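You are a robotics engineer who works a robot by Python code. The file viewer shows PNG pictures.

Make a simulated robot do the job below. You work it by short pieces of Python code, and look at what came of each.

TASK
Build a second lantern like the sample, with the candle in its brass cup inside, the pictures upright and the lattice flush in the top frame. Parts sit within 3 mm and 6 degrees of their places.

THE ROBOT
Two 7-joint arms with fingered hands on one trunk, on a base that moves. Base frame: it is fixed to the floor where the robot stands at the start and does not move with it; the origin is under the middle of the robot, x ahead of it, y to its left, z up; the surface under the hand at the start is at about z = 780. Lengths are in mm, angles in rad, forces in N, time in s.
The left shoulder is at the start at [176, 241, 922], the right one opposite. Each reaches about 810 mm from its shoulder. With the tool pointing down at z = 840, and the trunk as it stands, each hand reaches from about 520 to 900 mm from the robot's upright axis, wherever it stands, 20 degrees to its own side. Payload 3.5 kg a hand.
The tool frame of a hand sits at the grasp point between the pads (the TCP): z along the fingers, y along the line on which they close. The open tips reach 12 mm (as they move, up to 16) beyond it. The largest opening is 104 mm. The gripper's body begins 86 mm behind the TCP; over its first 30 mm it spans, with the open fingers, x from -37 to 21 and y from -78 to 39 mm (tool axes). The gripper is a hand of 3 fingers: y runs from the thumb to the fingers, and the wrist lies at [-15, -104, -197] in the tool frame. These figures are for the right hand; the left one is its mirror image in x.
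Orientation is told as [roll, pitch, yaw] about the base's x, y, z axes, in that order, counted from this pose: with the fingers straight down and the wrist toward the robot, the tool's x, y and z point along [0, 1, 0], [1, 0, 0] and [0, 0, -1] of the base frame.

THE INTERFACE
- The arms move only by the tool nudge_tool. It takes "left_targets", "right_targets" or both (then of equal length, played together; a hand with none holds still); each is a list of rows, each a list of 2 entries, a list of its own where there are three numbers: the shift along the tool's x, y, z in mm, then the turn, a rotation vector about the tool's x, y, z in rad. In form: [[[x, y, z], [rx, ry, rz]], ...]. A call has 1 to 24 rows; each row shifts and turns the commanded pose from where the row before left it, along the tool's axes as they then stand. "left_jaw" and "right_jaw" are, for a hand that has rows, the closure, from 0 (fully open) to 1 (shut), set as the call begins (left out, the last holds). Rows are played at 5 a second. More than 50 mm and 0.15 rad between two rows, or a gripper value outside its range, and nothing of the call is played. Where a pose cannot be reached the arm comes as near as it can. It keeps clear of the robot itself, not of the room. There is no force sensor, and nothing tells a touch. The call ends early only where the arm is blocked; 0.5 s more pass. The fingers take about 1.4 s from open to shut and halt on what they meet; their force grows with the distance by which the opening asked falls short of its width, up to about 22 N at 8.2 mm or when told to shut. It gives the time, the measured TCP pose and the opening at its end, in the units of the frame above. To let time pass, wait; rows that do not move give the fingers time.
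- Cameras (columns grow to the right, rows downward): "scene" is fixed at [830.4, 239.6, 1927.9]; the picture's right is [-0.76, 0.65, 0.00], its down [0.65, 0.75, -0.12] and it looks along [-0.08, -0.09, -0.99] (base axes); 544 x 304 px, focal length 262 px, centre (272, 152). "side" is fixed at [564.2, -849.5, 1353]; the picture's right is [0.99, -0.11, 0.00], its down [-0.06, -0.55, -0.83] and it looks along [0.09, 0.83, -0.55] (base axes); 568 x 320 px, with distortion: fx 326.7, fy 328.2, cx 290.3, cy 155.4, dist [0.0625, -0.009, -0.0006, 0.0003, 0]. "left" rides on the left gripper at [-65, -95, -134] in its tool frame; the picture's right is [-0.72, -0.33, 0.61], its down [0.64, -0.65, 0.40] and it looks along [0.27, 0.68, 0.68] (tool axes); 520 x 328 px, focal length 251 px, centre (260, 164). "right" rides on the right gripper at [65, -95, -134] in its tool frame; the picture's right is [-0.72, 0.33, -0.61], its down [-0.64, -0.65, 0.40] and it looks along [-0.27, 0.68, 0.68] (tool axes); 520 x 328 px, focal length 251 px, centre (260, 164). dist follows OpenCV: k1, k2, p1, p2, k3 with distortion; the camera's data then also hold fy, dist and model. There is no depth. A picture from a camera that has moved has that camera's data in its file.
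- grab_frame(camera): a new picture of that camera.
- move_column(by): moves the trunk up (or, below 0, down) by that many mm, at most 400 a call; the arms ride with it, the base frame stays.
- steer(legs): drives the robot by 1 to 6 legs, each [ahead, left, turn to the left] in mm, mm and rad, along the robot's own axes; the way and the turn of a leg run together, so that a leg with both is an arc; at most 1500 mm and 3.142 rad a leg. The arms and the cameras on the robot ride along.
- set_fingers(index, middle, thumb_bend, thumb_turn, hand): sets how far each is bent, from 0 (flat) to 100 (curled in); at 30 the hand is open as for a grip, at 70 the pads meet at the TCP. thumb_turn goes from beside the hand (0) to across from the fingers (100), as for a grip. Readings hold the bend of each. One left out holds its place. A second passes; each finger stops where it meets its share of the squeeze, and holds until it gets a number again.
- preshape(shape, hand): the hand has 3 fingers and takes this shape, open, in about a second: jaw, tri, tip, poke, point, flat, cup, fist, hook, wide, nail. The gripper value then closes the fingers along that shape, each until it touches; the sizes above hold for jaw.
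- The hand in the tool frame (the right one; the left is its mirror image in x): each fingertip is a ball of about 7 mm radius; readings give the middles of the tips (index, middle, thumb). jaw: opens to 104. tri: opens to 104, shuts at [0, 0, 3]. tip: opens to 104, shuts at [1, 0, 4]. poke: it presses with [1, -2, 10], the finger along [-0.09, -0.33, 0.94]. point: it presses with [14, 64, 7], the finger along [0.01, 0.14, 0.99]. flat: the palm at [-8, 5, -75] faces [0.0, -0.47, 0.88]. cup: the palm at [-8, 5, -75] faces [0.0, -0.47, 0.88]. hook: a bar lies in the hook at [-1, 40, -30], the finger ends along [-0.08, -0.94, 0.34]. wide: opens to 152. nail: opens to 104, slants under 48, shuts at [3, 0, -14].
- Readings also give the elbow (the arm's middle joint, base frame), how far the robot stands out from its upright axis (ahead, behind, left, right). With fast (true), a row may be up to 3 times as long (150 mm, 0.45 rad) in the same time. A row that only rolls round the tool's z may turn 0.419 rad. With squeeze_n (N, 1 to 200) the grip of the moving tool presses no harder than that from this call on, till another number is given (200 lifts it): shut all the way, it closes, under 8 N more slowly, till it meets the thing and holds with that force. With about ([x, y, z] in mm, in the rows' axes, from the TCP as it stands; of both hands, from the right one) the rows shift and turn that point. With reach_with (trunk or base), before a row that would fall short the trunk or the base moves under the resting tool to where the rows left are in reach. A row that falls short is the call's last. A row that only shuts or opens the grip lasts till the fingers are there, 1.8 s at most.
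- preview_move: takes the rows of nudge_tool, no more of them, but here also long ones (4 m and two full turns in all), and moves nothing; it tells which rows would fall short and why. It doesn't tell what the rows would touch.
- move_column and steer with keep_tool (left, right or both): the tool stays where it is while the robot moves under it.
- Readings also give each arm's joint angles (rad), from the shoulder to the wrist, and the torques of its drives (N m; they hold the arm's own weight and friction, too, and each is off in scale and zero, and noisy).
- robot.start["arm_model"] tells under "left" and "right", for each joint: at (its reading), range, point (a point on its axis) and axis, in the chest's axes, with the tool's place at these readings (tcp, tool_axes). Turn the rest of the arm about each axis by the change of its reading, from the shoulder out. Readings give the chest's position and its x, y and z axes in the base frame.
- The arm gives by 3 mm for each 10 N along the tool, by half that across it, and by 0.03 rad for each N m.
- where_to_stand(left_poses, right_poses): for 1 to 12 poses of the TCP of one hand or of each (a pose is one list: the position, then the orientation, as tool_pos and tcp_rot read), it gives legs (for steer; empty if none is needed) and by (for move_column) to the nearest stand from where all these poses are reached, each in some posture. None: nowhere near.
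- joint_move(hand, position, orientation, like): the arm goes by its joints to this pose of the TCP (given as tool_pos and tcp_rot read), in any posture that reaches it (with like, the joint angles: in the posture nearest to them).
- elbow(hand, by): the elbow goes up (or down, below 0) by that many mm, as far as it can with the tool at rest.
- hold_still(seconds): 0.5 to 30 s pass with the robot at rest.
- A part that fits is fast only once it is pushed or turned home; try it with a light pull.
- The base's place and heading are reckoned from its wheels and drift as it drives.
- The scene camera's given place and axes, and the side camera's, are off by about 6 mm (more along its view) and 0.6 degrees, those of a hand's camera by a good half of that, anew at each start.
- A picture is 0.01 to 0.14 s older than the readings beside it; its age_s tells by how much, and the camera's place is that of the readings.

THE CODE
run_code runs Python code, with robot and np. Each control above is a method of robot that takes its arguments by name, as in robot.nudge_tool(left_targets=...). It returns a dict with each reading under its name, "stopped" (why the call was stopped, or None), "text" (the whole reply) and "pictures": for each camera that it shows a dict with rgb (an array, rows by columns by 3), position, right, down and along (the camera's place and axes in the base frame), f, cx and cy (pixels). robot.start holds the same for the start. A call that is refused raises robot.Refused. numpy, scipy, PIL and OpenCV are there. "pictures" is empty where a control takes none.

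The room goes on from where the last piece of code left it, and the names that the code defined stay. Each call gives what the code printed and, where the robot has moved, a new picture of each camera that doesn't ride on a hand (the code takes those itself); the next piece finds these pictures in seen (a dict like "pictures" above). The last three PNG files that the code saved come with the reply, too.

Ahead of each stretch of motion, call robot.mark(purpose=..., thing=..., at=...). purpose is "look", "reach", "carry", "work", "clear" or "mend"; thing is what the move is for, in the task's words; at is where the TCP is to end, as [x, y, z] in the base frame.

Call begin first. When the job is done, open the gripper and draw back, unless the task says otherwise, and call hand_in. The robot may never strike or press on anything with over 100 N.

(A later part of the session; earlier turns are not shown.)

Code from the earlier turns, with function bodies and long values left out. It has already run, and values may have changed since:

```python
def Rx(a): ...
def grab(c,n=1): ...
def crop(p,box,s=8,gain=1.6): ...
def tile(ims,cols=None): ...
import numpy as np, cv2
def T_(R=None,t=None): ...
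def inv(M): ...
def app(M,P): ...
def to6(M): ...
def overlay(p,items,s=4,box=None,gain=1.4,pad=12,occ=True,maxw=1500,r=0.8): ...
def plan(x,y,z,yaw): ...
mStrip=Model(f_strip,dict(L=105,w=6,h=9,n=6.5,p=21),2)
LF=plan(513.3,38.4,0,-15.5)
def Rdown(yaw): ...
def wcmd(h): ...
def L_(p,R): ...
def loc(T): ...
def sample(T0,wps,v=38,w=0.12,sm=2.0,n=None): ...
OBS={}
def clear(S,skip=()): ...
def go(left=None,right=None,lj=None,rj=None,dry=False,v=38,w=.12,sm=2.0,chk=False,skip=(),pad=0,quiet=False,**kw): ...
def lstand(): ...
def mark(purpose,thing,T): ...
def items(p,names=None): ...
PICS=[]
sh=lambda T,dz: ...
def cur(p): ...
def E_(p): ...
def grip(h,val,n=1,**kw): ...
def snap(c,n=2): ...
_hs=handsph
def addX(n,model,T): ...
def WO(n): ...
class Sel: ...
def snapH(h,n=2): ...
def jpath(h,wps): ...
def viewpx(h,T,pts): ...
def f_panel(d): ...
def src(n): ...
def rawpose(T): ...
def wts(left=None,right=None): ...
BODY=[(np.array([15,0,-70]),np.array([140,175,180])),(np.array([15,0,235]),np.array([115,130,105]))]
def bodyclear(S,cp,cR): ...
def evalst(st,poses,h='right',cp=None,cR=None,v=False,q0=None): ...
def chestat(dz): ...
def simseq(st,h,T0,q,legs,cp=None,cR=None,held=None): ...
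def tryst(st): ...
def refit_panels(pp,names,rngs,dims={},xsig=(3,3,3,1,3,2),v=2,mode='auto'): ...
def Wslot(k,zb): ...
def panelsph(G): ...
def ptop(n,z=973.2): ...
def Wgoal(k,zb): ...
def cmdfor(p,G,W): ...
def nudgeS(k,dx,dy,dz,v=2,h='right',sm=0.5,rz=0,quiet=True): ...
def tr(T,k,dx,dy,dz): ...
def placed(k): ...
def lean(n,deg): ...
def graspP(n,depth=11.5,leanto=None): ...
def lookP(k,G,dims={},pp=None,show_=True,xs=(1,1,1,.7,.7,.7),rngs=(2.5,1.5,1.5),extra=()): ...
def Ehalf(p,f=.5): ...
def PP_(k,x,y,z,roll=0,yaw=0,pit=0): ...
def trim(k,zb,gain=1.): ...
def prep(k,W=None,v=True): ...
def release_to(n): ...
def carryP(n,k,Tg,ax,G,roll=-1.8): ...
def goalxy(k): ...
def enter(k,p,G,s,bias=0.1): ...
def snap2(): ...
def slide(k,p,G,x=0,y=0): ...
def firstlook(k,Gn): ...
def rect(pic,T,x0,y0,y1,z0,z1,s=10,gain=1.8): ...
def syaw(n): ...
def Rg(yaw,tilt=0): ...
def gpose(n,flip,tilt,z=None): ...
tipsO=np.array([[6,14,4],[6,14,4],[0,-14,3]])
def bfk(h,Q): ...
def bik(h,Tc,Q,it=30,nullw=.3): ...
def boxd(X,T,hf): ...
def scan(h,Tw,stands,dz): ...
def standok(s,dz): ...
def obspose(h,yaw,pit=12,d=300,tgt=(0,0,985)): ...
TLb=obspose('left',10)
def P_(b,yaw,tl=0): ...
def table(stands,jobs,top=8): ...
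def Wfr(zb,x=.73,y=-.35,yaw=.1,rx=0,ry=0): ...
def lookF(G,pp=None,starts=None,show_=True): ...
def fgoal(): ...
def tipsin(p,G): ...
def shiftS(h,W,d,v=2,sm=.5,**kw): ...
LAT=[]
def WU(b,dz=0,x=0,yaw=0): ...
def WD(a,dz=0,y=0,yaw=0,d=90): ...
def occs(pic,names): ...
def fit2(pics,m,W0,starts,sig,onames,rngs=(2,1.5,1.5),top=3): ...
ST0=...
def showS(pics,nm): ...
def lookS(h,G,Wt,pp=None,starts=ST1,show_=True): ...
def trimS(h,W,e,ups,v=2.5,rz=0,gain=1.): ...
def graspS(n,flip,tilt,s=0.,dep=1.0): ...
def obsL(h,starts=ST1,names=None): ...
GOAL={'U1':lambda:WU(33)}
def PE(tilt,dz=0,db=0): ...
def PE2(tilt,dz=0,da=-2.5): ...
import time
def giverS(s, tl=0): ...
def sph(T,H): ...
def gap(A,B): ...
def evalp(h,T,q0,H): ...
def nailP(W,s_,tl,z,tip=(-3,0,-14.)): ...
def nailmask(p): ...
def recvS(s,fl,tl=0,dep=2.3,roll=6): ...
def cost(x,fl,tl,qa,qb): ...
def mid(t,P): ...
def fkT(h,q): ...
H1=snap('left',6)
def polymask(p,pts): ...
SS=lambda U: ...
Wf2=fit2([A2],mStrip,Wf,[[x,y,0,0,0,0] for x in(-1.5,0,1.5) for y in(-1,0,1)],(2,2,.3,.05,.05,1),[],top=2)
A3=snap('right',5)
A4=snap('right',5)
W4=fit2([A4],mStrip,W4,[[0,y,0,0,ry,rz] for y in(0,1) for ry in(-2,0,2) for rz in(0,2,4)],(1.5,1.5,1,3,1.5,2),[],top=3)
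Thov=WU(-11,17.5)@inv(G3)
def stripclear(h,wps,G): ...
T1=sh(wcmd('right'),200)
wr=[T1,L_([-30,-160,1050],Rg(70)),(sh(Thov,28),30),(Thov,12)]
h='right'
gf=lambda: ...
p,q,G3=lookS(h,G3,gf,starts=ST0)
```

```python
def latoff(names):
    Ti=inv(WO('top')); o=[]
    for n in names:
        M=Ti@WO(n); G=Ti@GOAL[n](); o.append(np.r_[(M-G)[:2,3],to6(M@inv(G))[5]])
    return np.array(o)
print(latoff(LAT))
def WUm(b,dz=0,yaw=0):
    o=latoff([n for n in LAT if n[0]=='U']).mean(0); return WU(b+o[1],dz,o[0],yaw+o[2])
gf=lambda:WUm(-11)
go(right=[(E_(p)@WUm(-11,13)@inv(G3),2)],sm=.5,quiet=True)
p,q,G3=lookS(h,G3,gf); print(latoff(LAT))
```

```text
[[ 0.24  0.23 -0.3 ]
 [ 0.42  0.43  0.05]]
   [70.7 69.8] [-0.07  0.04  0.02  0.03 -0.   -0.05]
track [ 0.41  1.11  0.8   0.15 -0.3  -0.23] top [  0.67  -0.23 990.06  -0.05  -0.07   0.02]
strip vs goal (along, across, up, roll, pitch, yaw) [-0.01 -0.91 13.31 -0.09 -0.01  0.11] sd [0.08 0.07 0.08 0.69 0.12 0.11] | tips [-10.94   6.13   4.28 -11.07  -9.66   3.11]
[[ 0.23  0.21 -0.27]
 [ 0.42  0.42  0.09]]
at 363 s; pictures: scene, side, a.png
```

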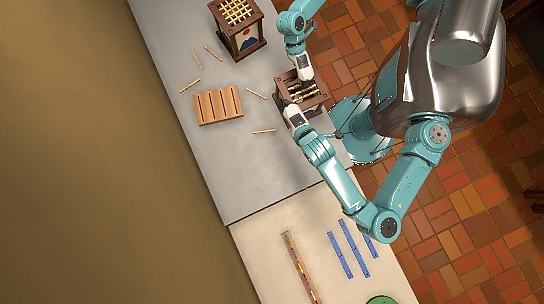

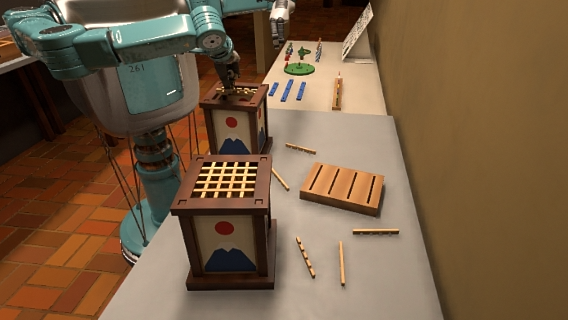

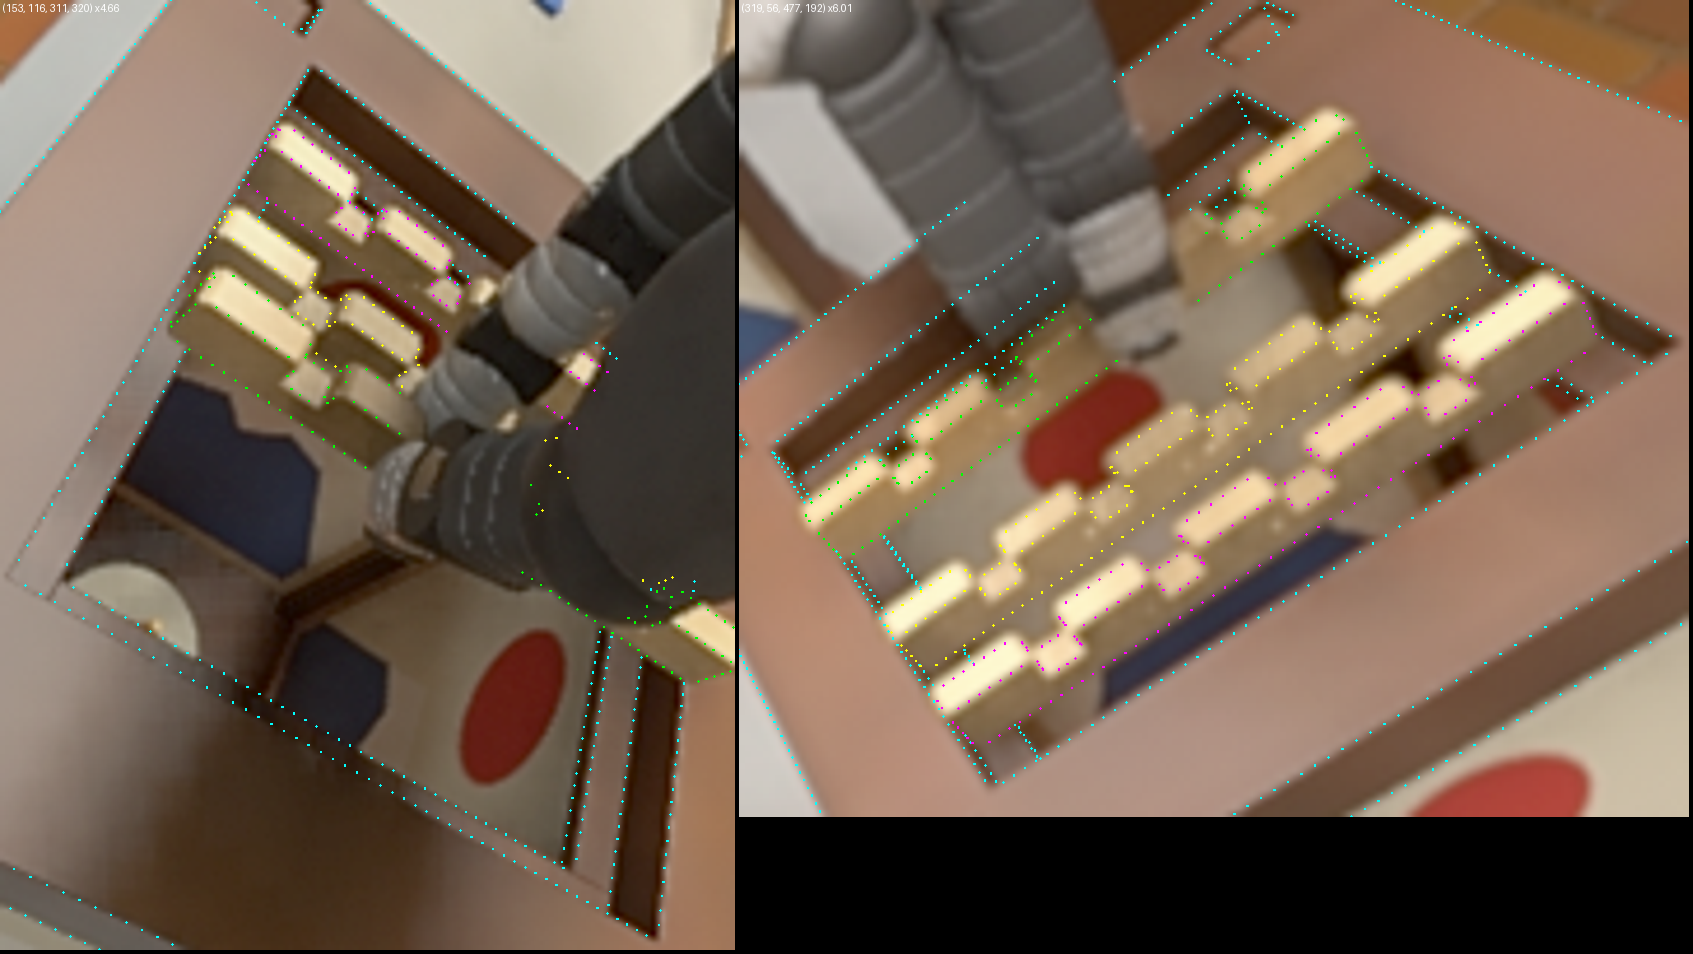

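```python
e=lookS.e.copy(); e[1]*=.1; e[0]+=.1
trimS(h,gf(),e,[1.4])
p,q,G3=lookS(h,G3,gf); print(latoff(LAT))
```

```text
[56.6 78.1] [-0.08  0.1  -0.05  0.5  -0.06  0.03]
track [ 0.64  1.89  0.48  0.19 -0.28 -0.24] top [  0.69  -0.21 990.09  -0.05  -0.09   0.03]
strip vs goal (along, across, up, roll, pitch, yaw) [-0.35  0.04  1.7   0.37 -0.03  0.16] sd [0.09 0.08 0.08 0.73 0.13 0.11] | tips [-10.86   6.08   4.29 -10.99  -9.73   3.26]
[[ 0.21  0.19 -0.27]
 [ 0.4   0.4   0.08]]
at 365 s; pictures: scene, side, a.png
```

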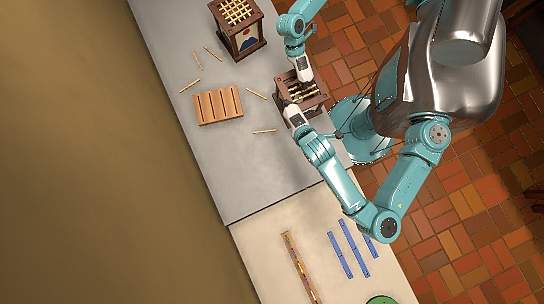

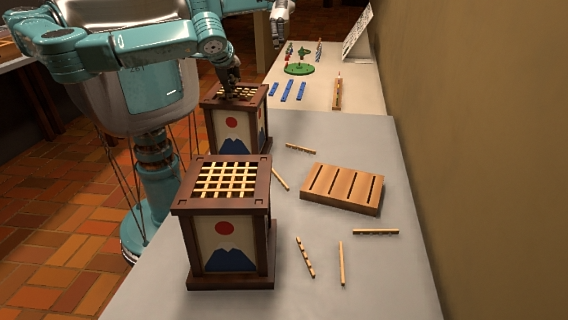

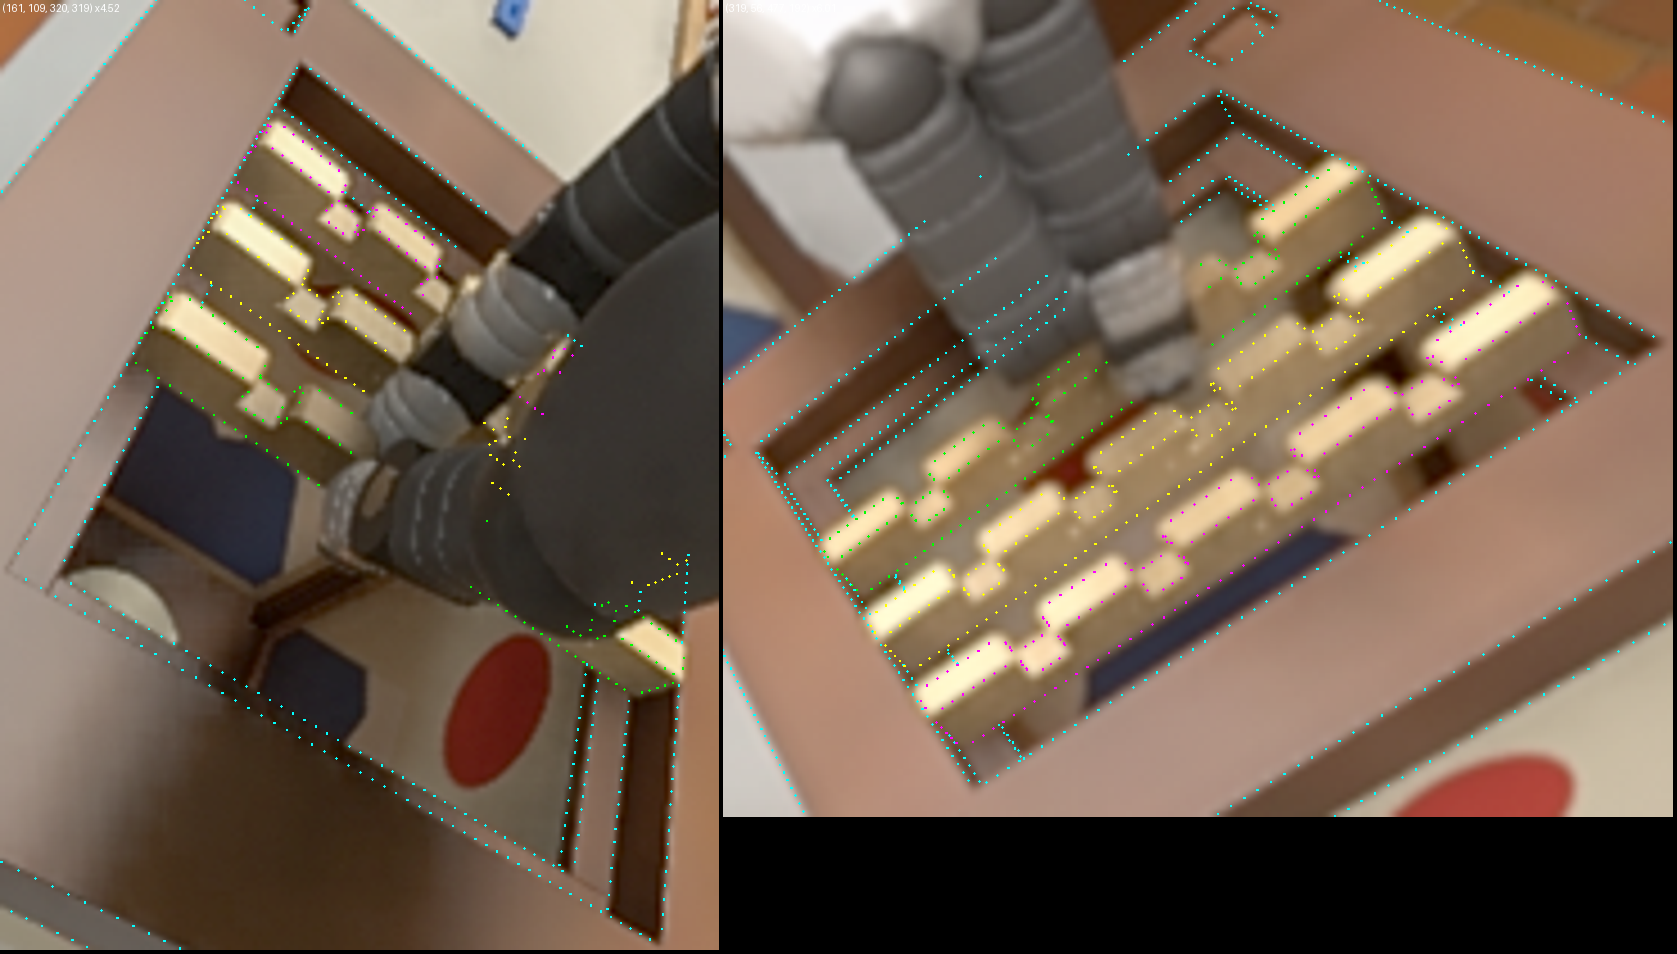

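```python
e=lookS.e.copy(); e[0]*=.6; e[1]+=.15
trimS(h,gf(),e,[-0.05],v=1.2)
p,q,G3=lookS(h,G3,gf); print(latoff(LAT))
```

```text
[56.5 77.2] [ 0.11 -0.2   0.3  -1.73 -0.02 -0.08]
track [ 0.83  2.38  0.58  0.15 -0.31 -0.23] top [  0.63  -0.22 990.09  -0.04  -0.06   0.03]
strip vs goal (along, across, up, roll, pitch, yaw) [-0.18  0.16  0.21 -1.32 -0.1   0.07] sd [0.09 0.08 0.08 0.72 0.13 0.11] | tips [-10.98   6.14   4.18 -10.7   -8.63   3.39]
[[ 0.27  0.2  -0.27]
 [ 0.46  0.41  0.08]]
at 366 s; pictures: scene, side, a.png
```

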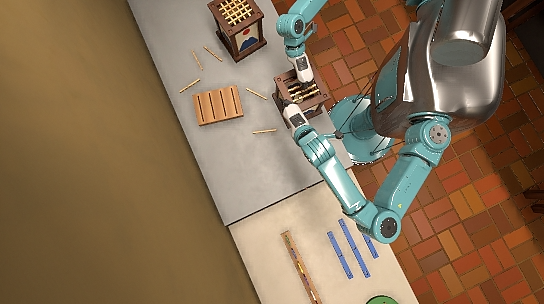

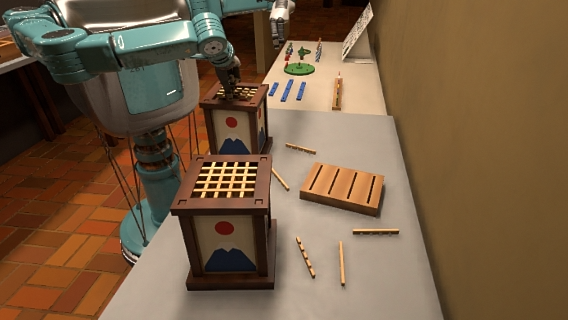

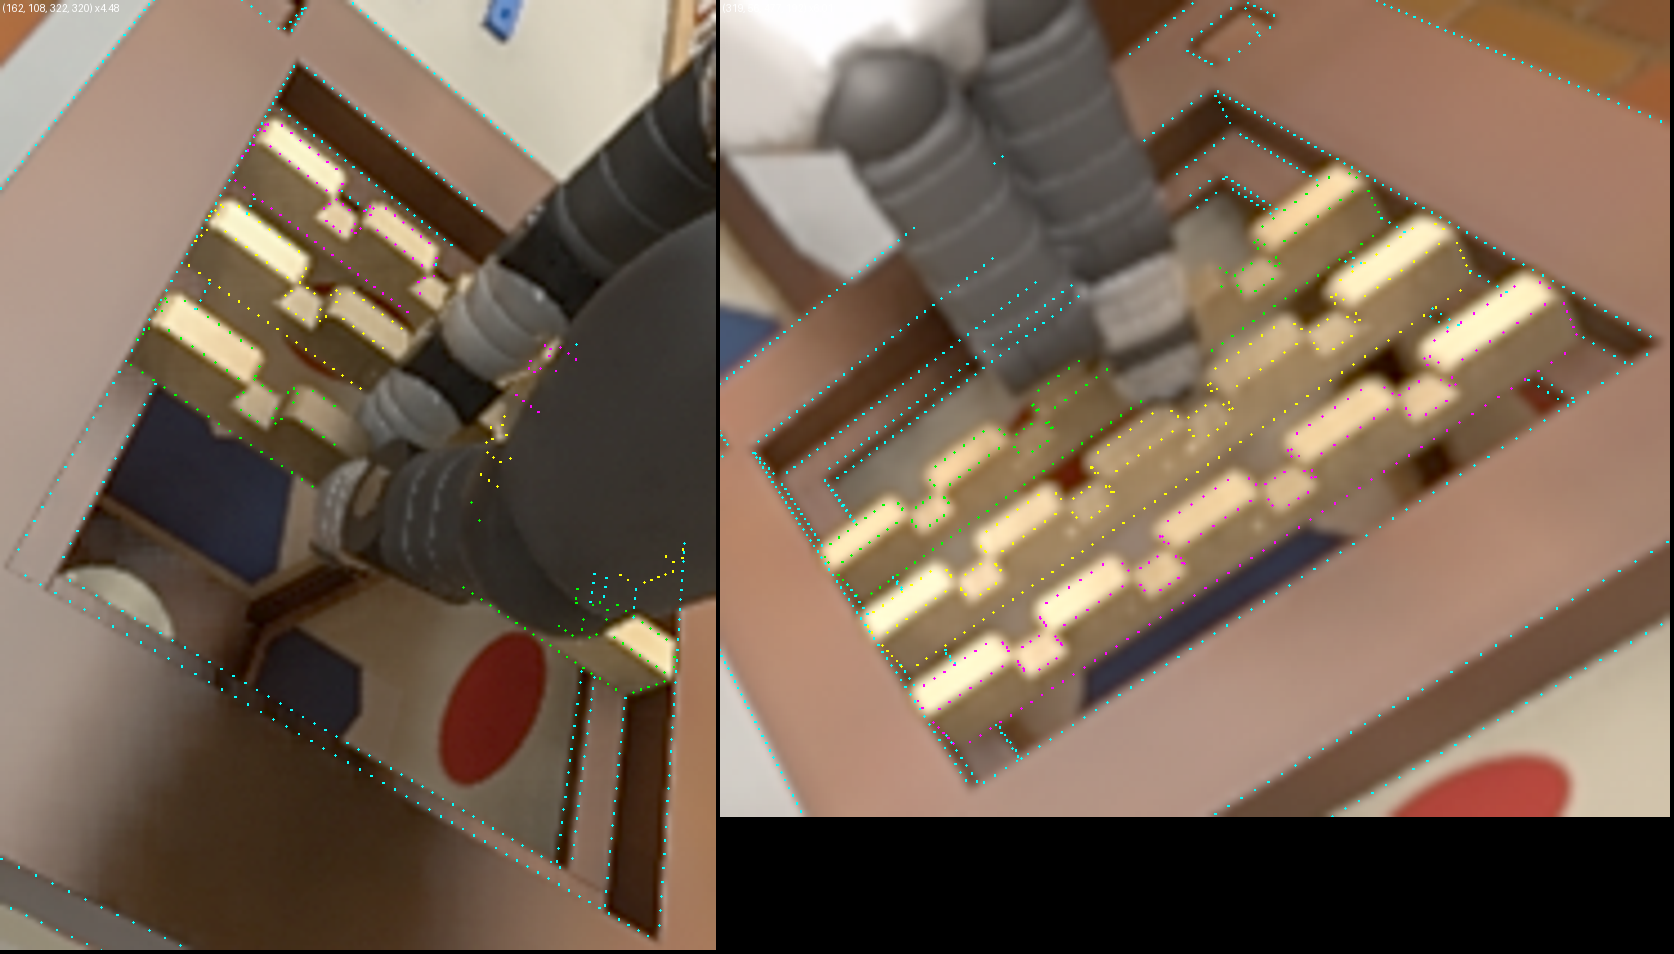

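```python
addX('U3','strip',WO('h')); LAT.append('U3'); GOAL['U3']=lambda:WU(-11)
T0=wcmd('right'); mark('clear','third notch-up lattice strip',sh(T0,30))
grip('right',0.93)
go(right=[(sh(T0,5),2),(sh(T0,30),10)],sm=.8)
_=obsL('left'); print(latoff(LAT))
```

```text
right at [-10.77 -13.56 991.5 ] rpy [ 0.86 -5.04 85.59] err(tool) [ 2.    1.12  0.58  0.24 -0.19 -0.24] open 5.5 q [ 1.75  0.17 -1.46  1.25  2.17 -1.29 -1.05] elb [-261. -243. 1146.]
tips [  1.1  10.6   3.9  -9.5  -2.6 -50.6  -0.5 -11.7   2.8] bend [66.0, 95.0, 68.0, 100.0]
right at [  -9.27  -14.67 1020.2 ] rpy [ 1.26 -5.27 85.47] err(tool) [ 0.4   0.03  1.75  0.01  0.2  -0.13] open 4.7 q [ 1.81  0.16 -1.46  1.22  2.23 -1.33 -1.03] elb [-257. -241. 1170.]
   [116.3] [ 0.11 -0.09  0.    0.01  0.    0.05]
U1 [ 0.44  0.18  0.33  0.01  0.   -0.17]
   [95.2] [-0.03  0.08  0.01  0.01 -0.    0.  ]
U2 [-0.57 -0.4   0.34  0.01 -0.    0.14]
   [91.8] [-0.14 -0.06  0.   -0.01 -0.    0.1 ]
U3 [ 0.16  0.47  0.33 -0.01 -0.    0.13]
[[ 0.44  0.18 -0.17]
 [ 0.57  0.4   0.14]
 [ 0.16  0.47  0.13]]
at 369 s; pictures: scene, side, b.png
```

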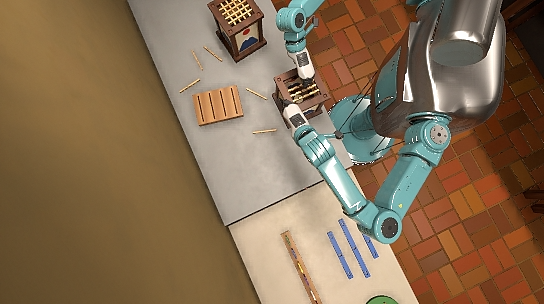

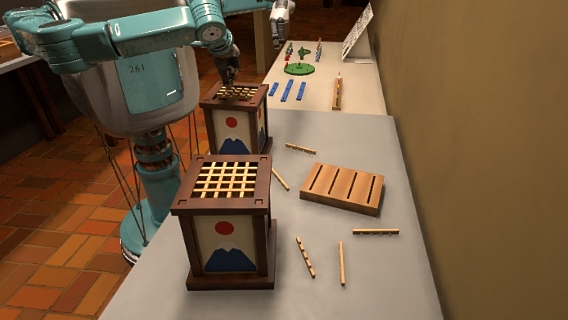

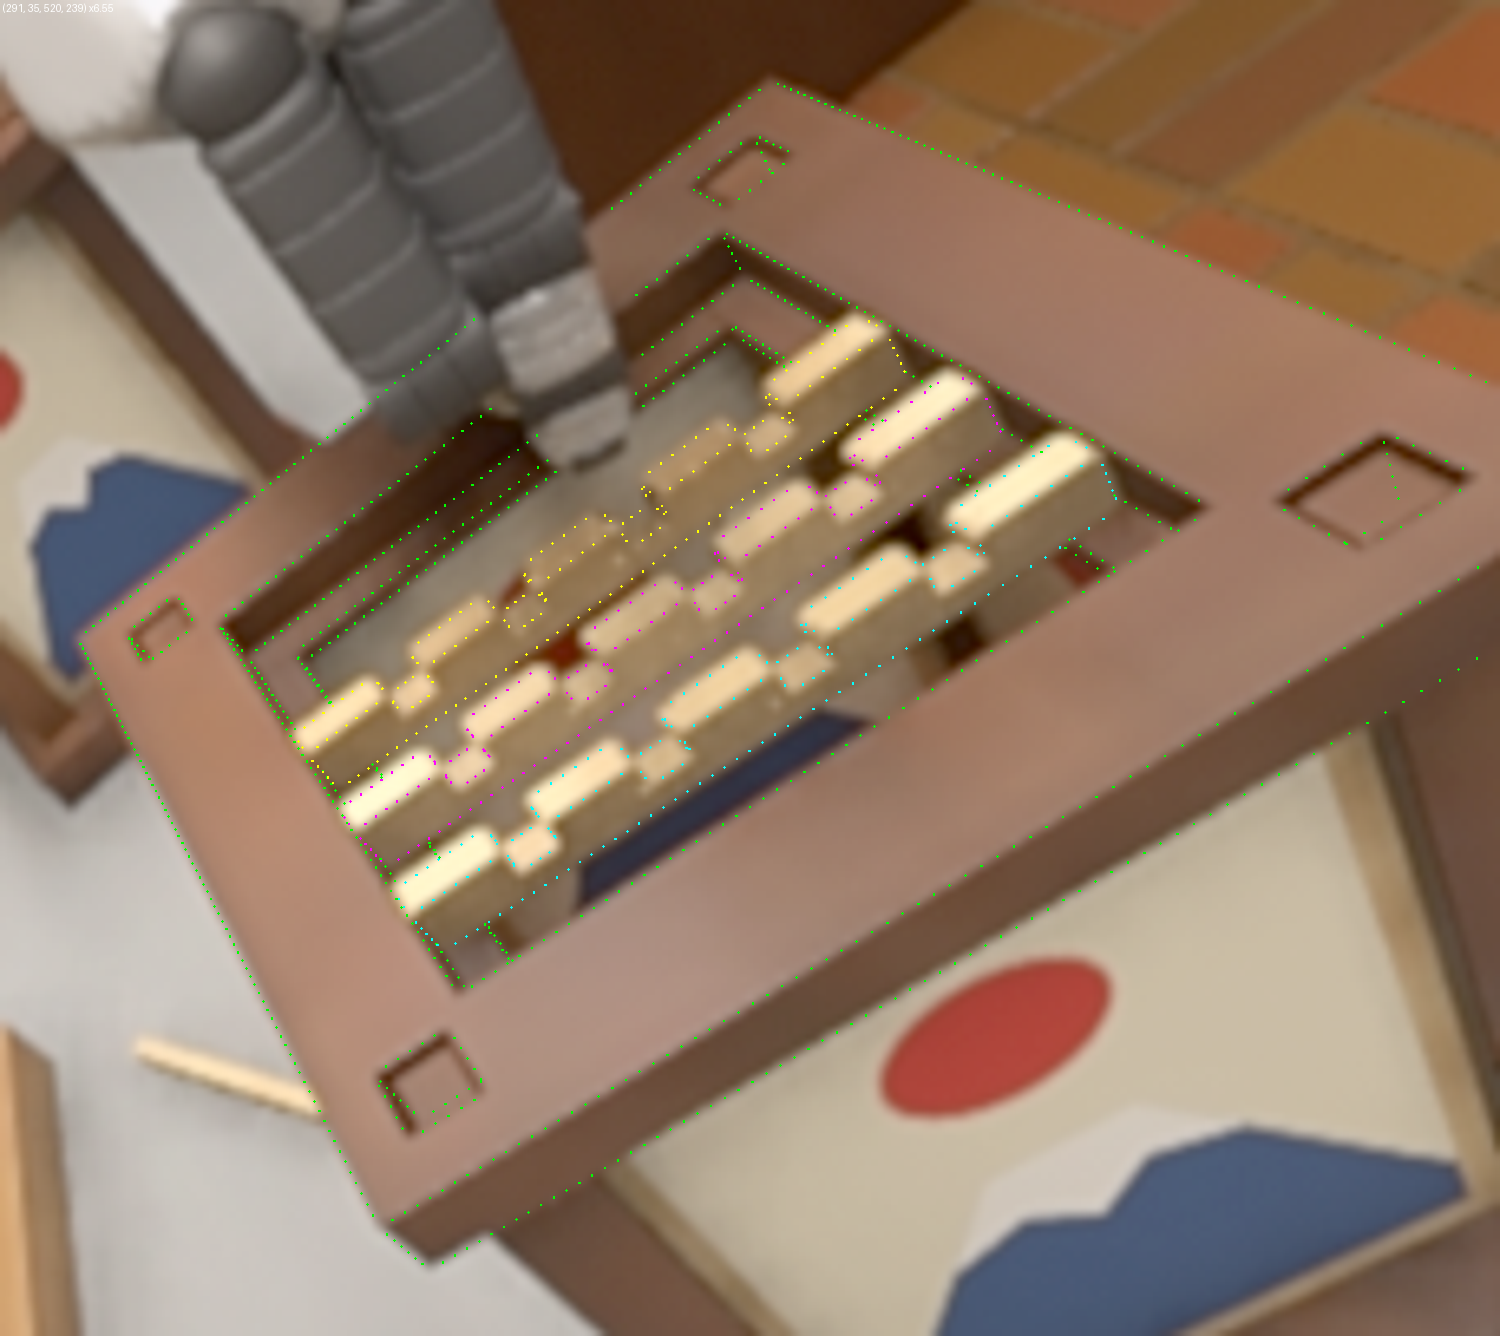

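```python
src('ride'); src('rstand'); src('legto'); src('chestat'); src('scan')
FL=T_(Rx(180),[0,0,0])
def gr(n,hyaw,tl=0,s=None,dep=2.8,roll=5,W=None):
    """grasp of strip n with the hand's yaw near hyaw; tl>0 leans the hand to its -x side"""
    W=WO(n) if W is None else W
    U=W[2,2]>0; W=W if U else W@FL
    x=LF[:3,:3]@Rdown(hyaw)[:,0]; fl=1 if x@W[:3,0]>0 else -1
    s=(11*fl if U else 0) if s is None else s
    return W@recvS(s,fl,tl,dep,roll)
def Gof(n,*a,**k): return inv(gr(n,*a,**k))@WO(n)
def placeW(Wg,G,hyaw):
    for y in(0,180):
        W=Wg@plan(0,0,0,y); T=W@inv(G)
        if (LF[:3,:3]@Rdown(hyaw)[:,0])@T[:3,0]>0: return W
print(loc(gr('s3',72,20))[:3,:3].round(2), Rg(72,20).round(2))
print(to6(loc(TLb)), lstand())
```

```text
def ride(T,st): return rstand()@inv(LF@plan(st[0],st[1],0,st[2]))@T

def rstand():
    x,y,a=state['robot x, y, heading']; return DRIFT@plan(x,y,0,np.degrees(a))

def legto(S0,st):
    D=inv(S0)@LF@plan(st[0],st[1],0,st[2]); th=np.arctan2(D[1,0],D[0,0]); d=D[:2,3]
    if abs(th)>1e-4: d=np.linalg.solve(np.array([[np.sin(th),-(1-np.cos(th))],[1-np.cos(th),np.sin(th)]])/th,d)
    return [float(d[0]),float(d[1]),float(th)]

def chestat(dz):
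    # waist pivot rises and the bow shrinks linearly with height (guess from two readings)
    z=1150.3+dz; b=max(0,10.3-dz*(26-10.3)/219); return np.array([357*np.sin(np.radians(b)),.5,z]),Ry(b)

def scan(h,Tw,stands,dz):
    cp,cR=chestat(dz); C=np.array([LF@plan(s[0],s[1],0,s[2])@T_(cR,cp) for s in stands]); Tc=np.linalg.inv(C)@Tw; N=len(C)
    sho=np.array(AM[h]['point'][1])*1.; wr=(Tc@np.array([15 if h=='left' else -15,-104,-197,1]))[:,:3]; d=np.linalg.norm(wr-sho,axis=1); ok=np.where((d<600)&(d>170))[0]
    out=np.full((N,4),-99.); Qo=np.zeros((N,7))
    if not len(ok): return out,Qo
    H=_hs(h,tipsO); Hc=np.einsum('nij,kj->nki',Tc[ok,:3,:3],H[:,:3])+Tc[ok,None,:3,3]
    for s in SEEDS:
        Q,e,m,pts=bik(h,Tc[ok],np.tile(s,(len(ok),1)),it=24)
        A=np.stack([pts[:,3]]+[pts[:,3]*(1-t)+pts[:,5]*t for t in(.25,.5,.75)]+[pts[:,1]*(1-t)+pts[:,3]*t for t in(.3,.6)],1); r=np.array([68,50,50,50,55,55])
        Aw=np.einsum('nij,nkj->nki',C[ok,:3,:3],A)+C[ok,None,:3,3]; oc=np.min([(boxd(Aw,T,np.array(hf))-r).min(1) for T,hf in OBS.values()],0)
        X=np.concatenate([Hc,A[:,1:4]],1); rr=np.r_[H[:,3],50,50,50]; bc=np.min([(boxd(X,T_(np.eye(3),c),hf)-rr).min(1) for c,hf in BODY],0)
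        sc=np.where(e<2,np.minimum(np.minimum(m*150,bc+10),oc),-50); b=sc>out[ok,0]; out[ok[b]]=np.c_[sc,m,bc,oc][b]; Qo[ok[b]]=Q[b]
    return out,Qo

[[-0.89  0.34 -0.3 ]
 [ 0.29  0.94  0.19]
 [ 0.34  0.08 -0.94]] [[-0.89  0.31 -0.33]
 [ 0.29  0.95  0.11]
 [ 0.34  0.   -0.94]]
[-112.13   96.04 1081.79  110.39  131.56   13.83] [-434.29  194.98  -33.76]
at 369 s; pictures: none, as the robot has not moved
```

```python
stands=[(a,b,t) for a in range(-440,-299,20) for b in range(-480,-199,30) for t in range(10,91,10)]
stands=[s for s in stands if standok(s,0)>35]; print(len(stands))
def sc_(h,Ts): return np.min([scan(h,T,stands,0)[0][:,0] for T in Ts],0)
opts={'s7':[(26,0),(206,0),(206,-15),(206,15),(26,15),(26,-15)],'s3':[(72,0),(72,20),(72,10)],'s4':[(37,0),(217,0),(37,15),(217,-15)],'s5':[(100,0),(100,-20),(100,20),(280,0)],'s6':[(4,0),(184,0),(184,15),(184,-15),(4,-15)]}
RES={}; t0=time.time()
for n,os_ in opts.items():
    for hy,tl in os_:
        Tg=gr(n,hy,tl); G=inv(Tg)@WO(n); Hs=_hs('right',tipsO); S=sph(Tg,Hs); hc=min(v.min() for k,v in clear(S).items() if k!='table')
        a=sc_('right',[Tg,sh(Tg,120)])
        if n=='s7': b=sc_('right',[placeW(WU(-33),G,90)@inv(G)]); c_=b
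        else: b=sc_('right',[placeW(WD(x),G,180)@inv(G) for x in(-33,33)]); c_=sc_('right',[placeW(WD(x),G,0)@inv(G) for x in(-33,33)])
        RES[n,hy,tl]=(np.minimum(a,b),np.minimum(a,c_),hc); print(n,hy,tl,'handclear',round(hc),'n>30',(RES[n,hy,tl][0]>30).sum(),(RES[n,hy,tl][1]>30).sum(),round(time.time()-t0))
```

```text
718
s7 26 0 handclear -77 n>30 0 0 6
s7 206 0 handclear 28 n>30 2 2 12
s7 206 -15 handclear 31 n>30 3 3 18
s7 206 15 handclear 23 n>30 8 8 23
s7 26 15 handclear -76 n>30 0 0 30
s7 26 -15 handclear -75 n>30 0 0 36
s3 72 0 handclear -18 n>30 279 127 47
s3 72 20 handclear 30 n>30 178 44 57
s3 72 10 handclear 5 n>30 246 75 67
s4 37 0 handclear 30 n>30 1 0 78
s4 217 0 handclear 42 n>30 118 43 88
s4 37 15 handclear 9 n>30 0 0 99
s4 217 -15 handclear 39 n>30 101 58 110
s5 100 0 handclear 20 n>30 125 73 119
s5 100 -20 handclear 23 n>30 215 82 129
s5 100 20 handclear -43 n>30 0 0 136
s5 280 0 handclear 19 n>30 123 36 146
s6 4 0 handclear -34 n>30 0 0 157
s6 184 0 handclear 13 n>30 26 6 166
s6 184 15 handclear 16 n>30 20 0 174
s6 184 -15 handclear 10 n>30 32 18 183
s6 4 -15 handclear -29 n>30 0 0 194
at 369 s; pictures: none, as the robot has not moved
```

```python
ST=np.array(stands); best={}
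for n,os_ in opts.items():
    ks=[(n,hy,tl) for hy,tl in os_ if RES[n,hy,tl][2]>=10]
    M=np.array([RES[k][j] for k in ks for j in(0,1)]); best[n]=(M.max(0),[(ks[i//2][1:],(180,0)[i%2]) for i in M.argmax(0)])
    print(n,[(stands[i],round(best[n][0][i]),best[n][1][i]) for i in np.argsort(-best[n][0])[:5]])
obs=scan('left',TLb,stands,0)[0][:,0]
J=np.min([best[n][0] for n in best]+[obs],0)
for i in np.argsort(-J)[:8]: print(stands[i],round(J[i]),'obs',round(obs[i]),[(n,round(best[n][0][i]),best[n][1][i]) for n in best])
print(OBS['sample'][1],to6(loc(OBS['sample'][0])))
```

```text
s7 [((-300, -480, 80), 40, ((206, 15), 180)), ((-320, -480, 80), 35, ((206, 15), 180)), ((-340, -450, 80), 33, ((206, 15), 180)), ((-360, -480, 90), 33, ((206, 15), 180)), ((-340, -480, 80), 32, ((206, -15), 180))]
s3 [((-300, -300, 70), 65, ((72, 20), 180)), ((-300, -330, 80), 64, ((72, 20), 180)), ((-300, -360, 90), 62, ((72, 20), 180)), ((-320, -270, 70), 62, ((72, 20), 180)), ((-300, -330, 70), 61, ((72, 20), 180))]
s4 [((-300, -360, 90), 56, ((217, 0), 180)), ((-300, -420, 90), 55, ((217, -15), 180)), ((-320, -360, 90), 52, ((217, 0), 180)), ((-300, -390, 80), 52, ((217, -15), 180)), ((-300, -450, 90), 51, ((217, -15), 180))]
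s5 [((-300, -450, 70), 92, ((100, -20), 180)), ((-300, -360, 60), 91, ((100, -20), 180)), ((-300, -480, 70), 90, ((100, -20), 180)), ((-300, -420, 70), 87, ((100, -20), 180)), ((-320, -480, 70), 86, ((100, -20), 180))]
s6 [((-300, -390, 90), 65, ((184, 0), 180)), ((-300, -480, 90), 61, ((184, -15), 180)), ((-300, -450, 90), 59, ((184, -15), 180)), ((-300, -420, 90), 56, ((184, -15), 180)), ((-300, -330, 70), 56, ((184, -15), 180))]
(-300, -480, 80) 37 obs 83 [('s7', 40, ((206, 15), 180)), ('s3', 46, ((72, 20), 0)), ('s4', 37, ((217, -15), 180)), ('s5', 70, ((100, 0), 180)), ('s6', 41, ((184, -15), 180))]
(-300, -450, 70) 31 obs 136 [('s7', 31, ((206, -15), 180)), ('s3', 39, ((72, 20), 0)), ('s4', 32, ((217, 0), 180)), ('s5', 92, ((100, -20), 180)), ('s6', 33, ((184, -15), 180))]
(-320, -480, 80) 30 obs 71 [('s7', 35, ((206, 15), 180)), ('s3', 40, ((72, 20), 0)), ('s4', 30, ((217, -15), 180)), ('s5', 75, ((100, -20), 180)), ('s6', 33, ((184, -15), 180))]
(-320, -450, 80) 28 obs 81 [('s7', 28, ((206, 15), 180)), ('s3', 42, ((72, 20), 0)), ('s4', 40, ((217, -15), 180)), ('s5', 75, ((100, 0), 180)), ('s6', 33, ((184, -15), 180))]
(-300, -420, 70) 26 obs 128 [('s7', 26, ((206, 15), 180)), ('s3', 47, ((72, 20), 0)), ('s4', 38, ((217, -15), 180)), ('s5', 87, ((100, -20), 180)), ('s6', 33, ((184, -15), 180))]
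(-320, -420, 70) 24 obs 130 [('s7', 26, ((206, 0), 180)), ('s3', 39, ((72, 20), 0)), ('s4', 33, ((217, 0), 180)), ('s5', 83, ((100, -20), 180)), ('s6', 24, ((184, -15), 180))]
(-320, -450, 70) 23 obs 127 [('s7', 24, ((206, -15), 180)), ('s3', 31, ((72, 20), 0)), ('s4', 27, ((217, 0), 180)), ('s5', 84, ((100, -20), 180)), ('s6', 23, ((184, -15), 180))]
(-300, -450, 80) 23 obs 91 [('s7', 23, ((206, 15), 180)), ('s3', 43, ((72, 20), 0)), ('s4', 47, ((217, -15), 180)), ('s5', 71, ((100, 0), 180)), ('s6', 44, ((184, -15), 180))]
[85, 85, 105] [  98.17 -387.66  885.      0.      0.      8.91]
at 369 s; pictures: none, as the robot has not moved
```

```python
for amax in(-340,-360):
    for i in [i for i in np.argsort(-J) if ST[i,0]<=amax][:4]: print(stands[i],round(J[i]),'obs',round(obs[i]),[(n,round(best[n][0][i]),best[n][1][i]) for n in best])
print(BODY, robot.start['stands out'] if 'stands out' in robot.start else '')
ps=grab('side',4); pc=grab('scene',4)
tile([crop(ps,(0,60,260,320),3.5,1.8),crop(pc,(260,0,480,200),4.5,1.6)]).save('a.png')
crop(H1,(200,100,520,328),4,2.2).save('b.png')
print(sorted(set((p['stand']) for p in PICS)))
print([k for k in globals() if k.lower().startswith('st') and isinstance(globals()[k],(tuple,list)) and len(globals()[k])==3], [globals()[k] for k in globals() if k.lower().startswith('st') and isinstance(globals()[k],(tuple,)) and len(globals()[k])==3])
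```

```text
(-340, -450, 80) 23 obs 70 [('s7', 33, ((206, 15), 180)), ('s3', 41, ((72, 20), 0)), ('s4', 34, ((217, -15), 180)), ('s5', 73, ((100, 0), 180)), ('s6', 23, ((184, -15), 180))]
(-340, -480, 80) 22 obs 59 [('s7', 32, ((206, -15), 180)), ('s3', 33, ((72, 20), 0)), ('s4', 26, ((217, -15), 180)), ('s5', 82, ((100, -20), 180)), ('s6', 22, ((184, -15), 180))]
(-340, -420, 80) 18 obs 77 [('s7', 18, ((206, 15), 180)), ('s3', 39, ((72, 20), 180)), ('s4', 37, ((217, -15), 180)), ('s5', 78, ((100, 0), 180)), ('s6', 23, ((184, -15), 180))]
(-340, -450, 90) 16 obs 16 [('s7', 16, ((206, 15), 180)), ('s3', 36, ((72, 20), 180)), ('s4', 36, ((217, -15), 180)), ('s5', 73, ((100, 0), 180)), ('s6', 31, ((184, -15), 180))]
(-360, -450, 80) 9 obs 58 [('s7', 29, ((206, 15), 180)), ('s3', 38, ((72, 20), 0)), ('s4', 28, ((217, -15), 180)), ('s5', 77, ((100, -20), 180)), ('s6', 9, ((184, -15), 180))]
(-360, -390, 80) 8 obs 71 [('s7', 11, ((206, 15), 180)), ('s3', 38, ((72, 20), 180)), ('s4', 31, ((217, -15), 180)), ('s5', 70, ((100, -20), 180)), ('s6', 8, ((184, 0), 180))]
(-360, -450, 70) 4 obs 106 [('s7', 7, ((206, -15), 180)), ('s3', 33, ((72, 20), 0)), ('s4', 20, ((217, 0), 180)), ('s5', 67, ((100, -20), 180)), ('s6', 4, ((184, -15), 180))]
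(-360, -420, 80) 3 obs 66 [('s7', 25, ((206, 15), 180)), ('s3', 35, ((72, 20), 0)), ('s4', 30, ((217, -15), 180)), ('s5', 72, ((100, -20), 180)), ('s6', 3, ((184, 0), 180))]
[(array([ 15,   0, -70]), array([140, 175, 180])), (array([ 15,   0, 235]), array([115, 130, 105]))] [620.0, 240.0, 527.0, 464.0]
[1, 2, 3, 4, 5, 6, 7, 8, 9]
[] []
at 369 s; pictures: a.png, b.png
```

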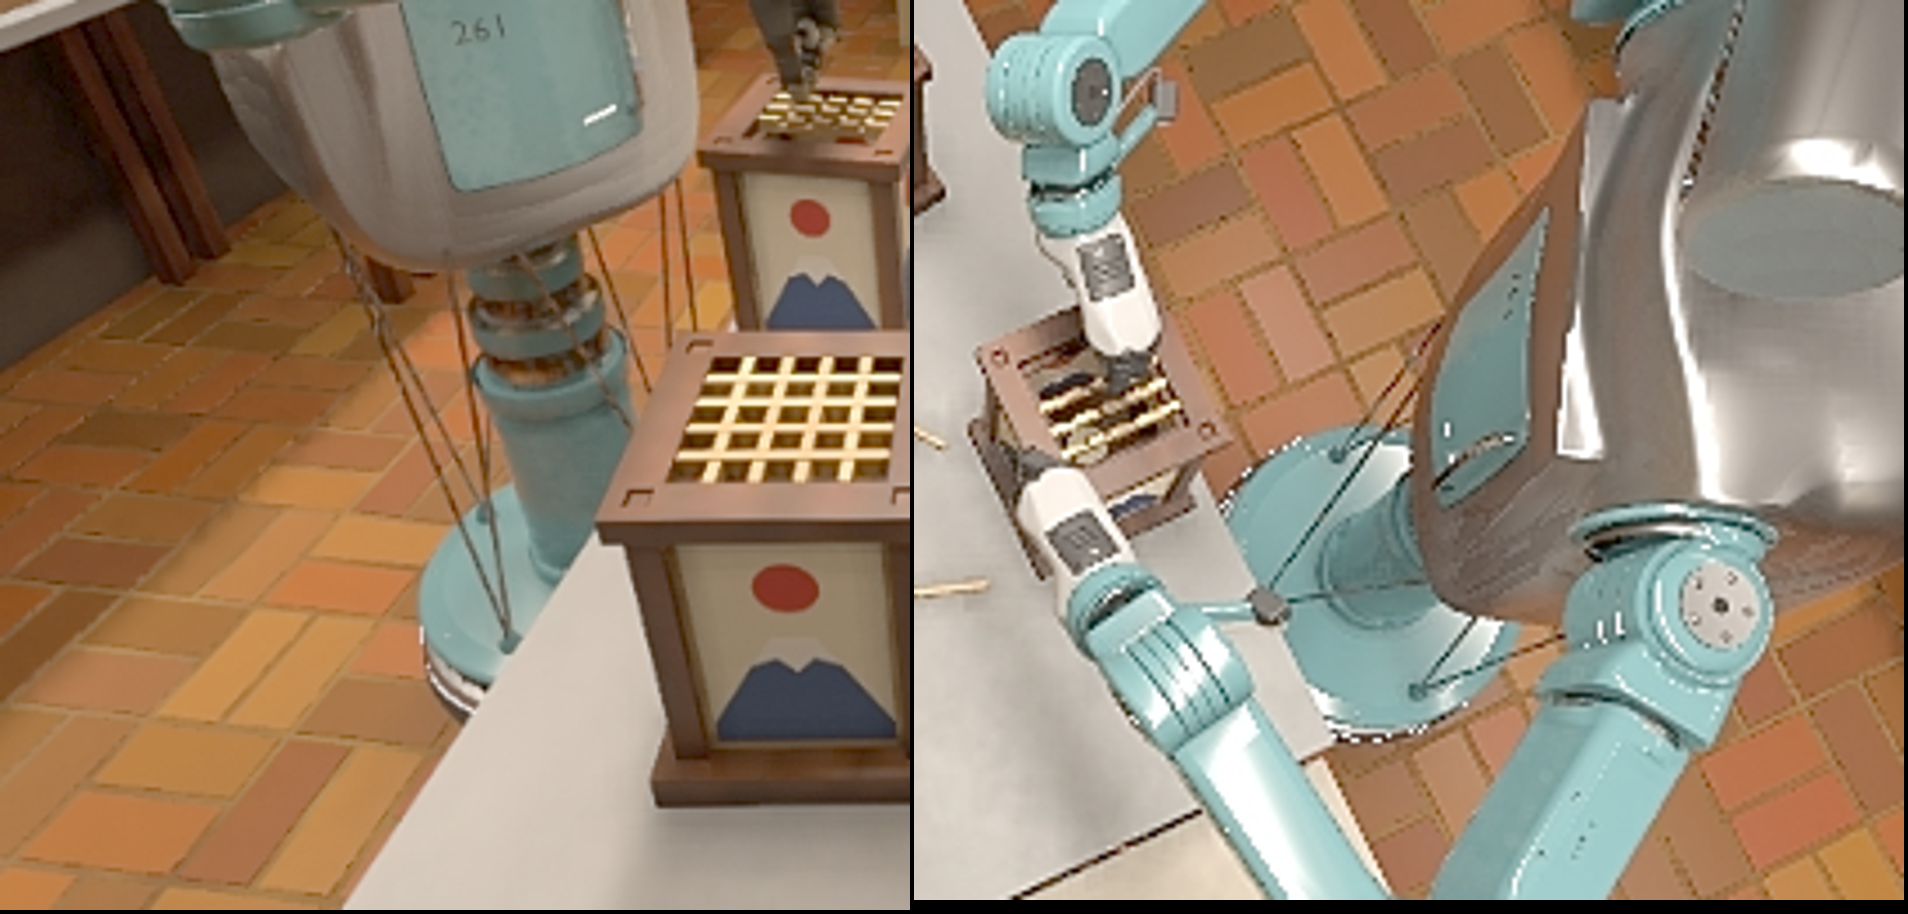

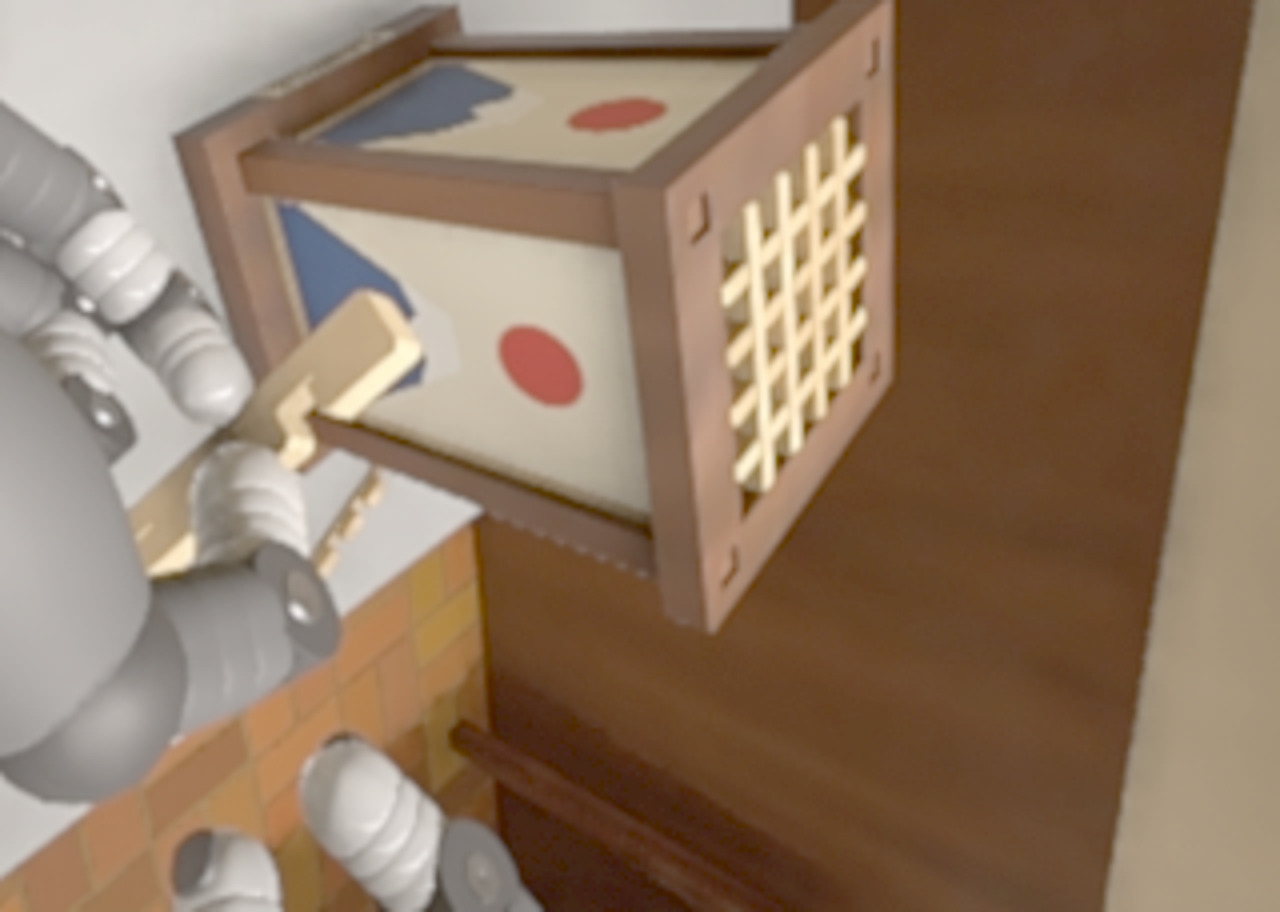

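```python
stands=[(-345,b,t) for b in (-420,-440,-460,-480,-500) for t in (72,78,84)]
def row(Ts):
    R=np.array([scan('right',T,stands,0)[0] for T in Ts]); i=R[:,:,0].argmin(0); return R[i,np.arange(len(stands))]
def pr(nm,R): print('%-16s'%nm,' '.join('%4d'%v[0]+('m' if v[1]*150<=v[0]+.1 else 'b' if v[2]+10<=v[0]+.1 else 'o') for v in R))
print(' '*16,' '.join('%d/%d'%(-s[1]/10,s[2]) for s in stands))
for n,hy,tl in[('s7',206,0),('s7',206,8),('s7',206,-8),('s3',72,17),('s4',217,0),('s4',217,-10),('s5',100,0),('s6',184,0),('s6',184,-10),('s6',184,-20)]:
    Tg=gr(n,hy,tl); G=inv(Tg)@WO(n); pr('%s %d %d grasp'%(n,hy,tl),row([Tg])); pr('   +120',row([sh(Tg,120)]))
    if n=='s7': pr('   place',row([placeW(WU(-33),G,90)@inv(G)]))
    elif tl in(0,17):
        for x in(-33,33): pr('   place180 %d'%x,row([placeW(WD(x),G,180)@inv(G)]))
        if n=='s3':
            for x in(-33,33): pr('   place0 %d'%x,row([placeW(WD(x),G,0)@inv(G)]))
pr('obs',scan('left',TLb,stands,0)[0])
```

```text
42/72 42/78 42/84 44/72 44/78 44/84 46/72 46/78 46/84 48/72 48/78 48/84 50/72 50/78 50/84
s7 206 0 grasp     56m   67m   73o   54m   64m   71o   51m   61m   70o   51m   58m   68m   50m   55m   65m
   +120            20m   31m   42m   17m   26m   39m   12m   21m   35m    5m   19m   31m    1m   17m   27m
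   place           25m   11m  -50o   36m   22m    9m   47m   33m   19m   59m   44m   30m   71m   56m   41m
s7 206 8 grasp     51m   62m   68o   49m   59m   67o   47m   58m   65o   46m   52m   63m   44m   50m   59m
   +120            24m   31m   40m   16m   29m   36m    3m   26m   31m  -50o   22m   29m  -50o   15m   26m
   place           30m   17m    5m   41m   27m   15m   53m   38m   25m   64m   49m   36m   76m   61m   47m
s7 206 -8 grasp    60m   70m   90o   58m   68m   74o   56m   65m   73o   54m   63m   71m   52m   60m   69m
   +120            19m   34m   42m   15m   30m   40m   12m   26m   37m   11m   22m   34m    8m   18m   31m
   place           20m    6m  -50o   31m   17m    3m   43m   28m   14m   55m   39m   25m   67m   51m   37m
s3 72 17 grasp     33o   43o   51o   29o   39o   47o   24o   34o   44o   19o   28o   39o   22m   22o   35o
   +120            80o   84o   85o   77o   82o   84o   74o   80o   83o   71o   77o   82o   68o   75o   80o
   place180 -33    54m   59m   63m   48m   55m   59m   40m   49m   54m   27m   42m   49m  -50o   31m   43m
   place180 33     35m   41m   43m   26m   36m   40m    9m   28m   35m  -50o   16m   29m  -99m  -50o   18m
   place0 -33      50m   45m   36m   51m   46m   40m   51m   47m   41m   52m   48m   42m   52m   48m   43m
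   place0 33       47m   40m   29m   49m   42m   32m   51m   44m   35m   52m   46m   38m   54m   48m   40m
s4 217 0 grasp     33o   38o   50o   30o   35o   44o   27o   32o   38o   22o   29o   34o  -50o   24o   31o
   +120            27m   25m   21m   26m   25m   21m   23m   24m   21m   18m   22m   21m   10m   18m   20m
   place180 -33    90m   92m   91o   86m   91m   90m   81m   87m   91m   75m   83m   88m   69m   77m   83m
   place180 33     70m   75m   77m   66m   71m   74m   61m   67m   71m   55m   62m   67m   47m   56m   63m
s4 217 -10 grasp   29o   38o   55o   25o   32o   47o   22o   28o   39o   18o   25o   32o   10o   20o   28o
   +120            32m   30m   30m   31m   30m   29m   29m   29m   28m   25m   27m   26m   20m   25m   25m
s5 100 0 grasp     58o   75o   76o   55o   69o   76o   51o   63o   74o   48o   59o   70o   44o   55o   63o
   +120            83o   84o   86o   82o   83o   85o   81o   83o   84o   80o   82o   83o   79o   81m   82o
   place180 -33    90m   92m   91o   86m   91m   90m   81m   87m   91m   75m   83m   88m   69m   77m   83m
   place180 33     70m   75m   77m   66m   71m   74m   61m   67m   71m   55m   62m   67m   47m   56m   63m
s6 184 0 grasp     37m   43m   47m   35m   41m   45m   34m   38m   43m   30m   35m   40m   22o   31m   36m
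   +120           -50o    9m   19m  -50o    5m   16m  -50o    2m   14m    0m    0m   10m    2m  -50o    6m
   place180 -33    90m   92m   91o   86m   91m   90m   81m   87m   91m   75m   83m   88m   69m   77m   83m
   place180 33     70m   75m   77m   66m   71m   74m   61m   67m   71m   55m   62m   67m   47m   56m   63m
s6 184 -10 grasp   42m   46m   45m   41m   46m   45m   39m   44m   45m   37o   43m   44m   32o   40m   42m
   +120             7m   16m   24m    6m   15m   20m    6m   13m   23m    8m   11m   20m   10m    9m   16m
s6 184 -20 grasp   44m   42m   30m   45m   43m   35m   42m   44m   38m   41m   44m   39m   39o   44m   40m
   +120            15m   22m   28m   15m   20m   30m   15m   31m   31m   16m   20m   31m   17m   20m   29m
obs               109m   83m   56m  106m   79m   50m  103m   74m   42m   98m   67m   31m   92m   58m    0m
at 369 s; pictures: none, as the robot has not moved
```

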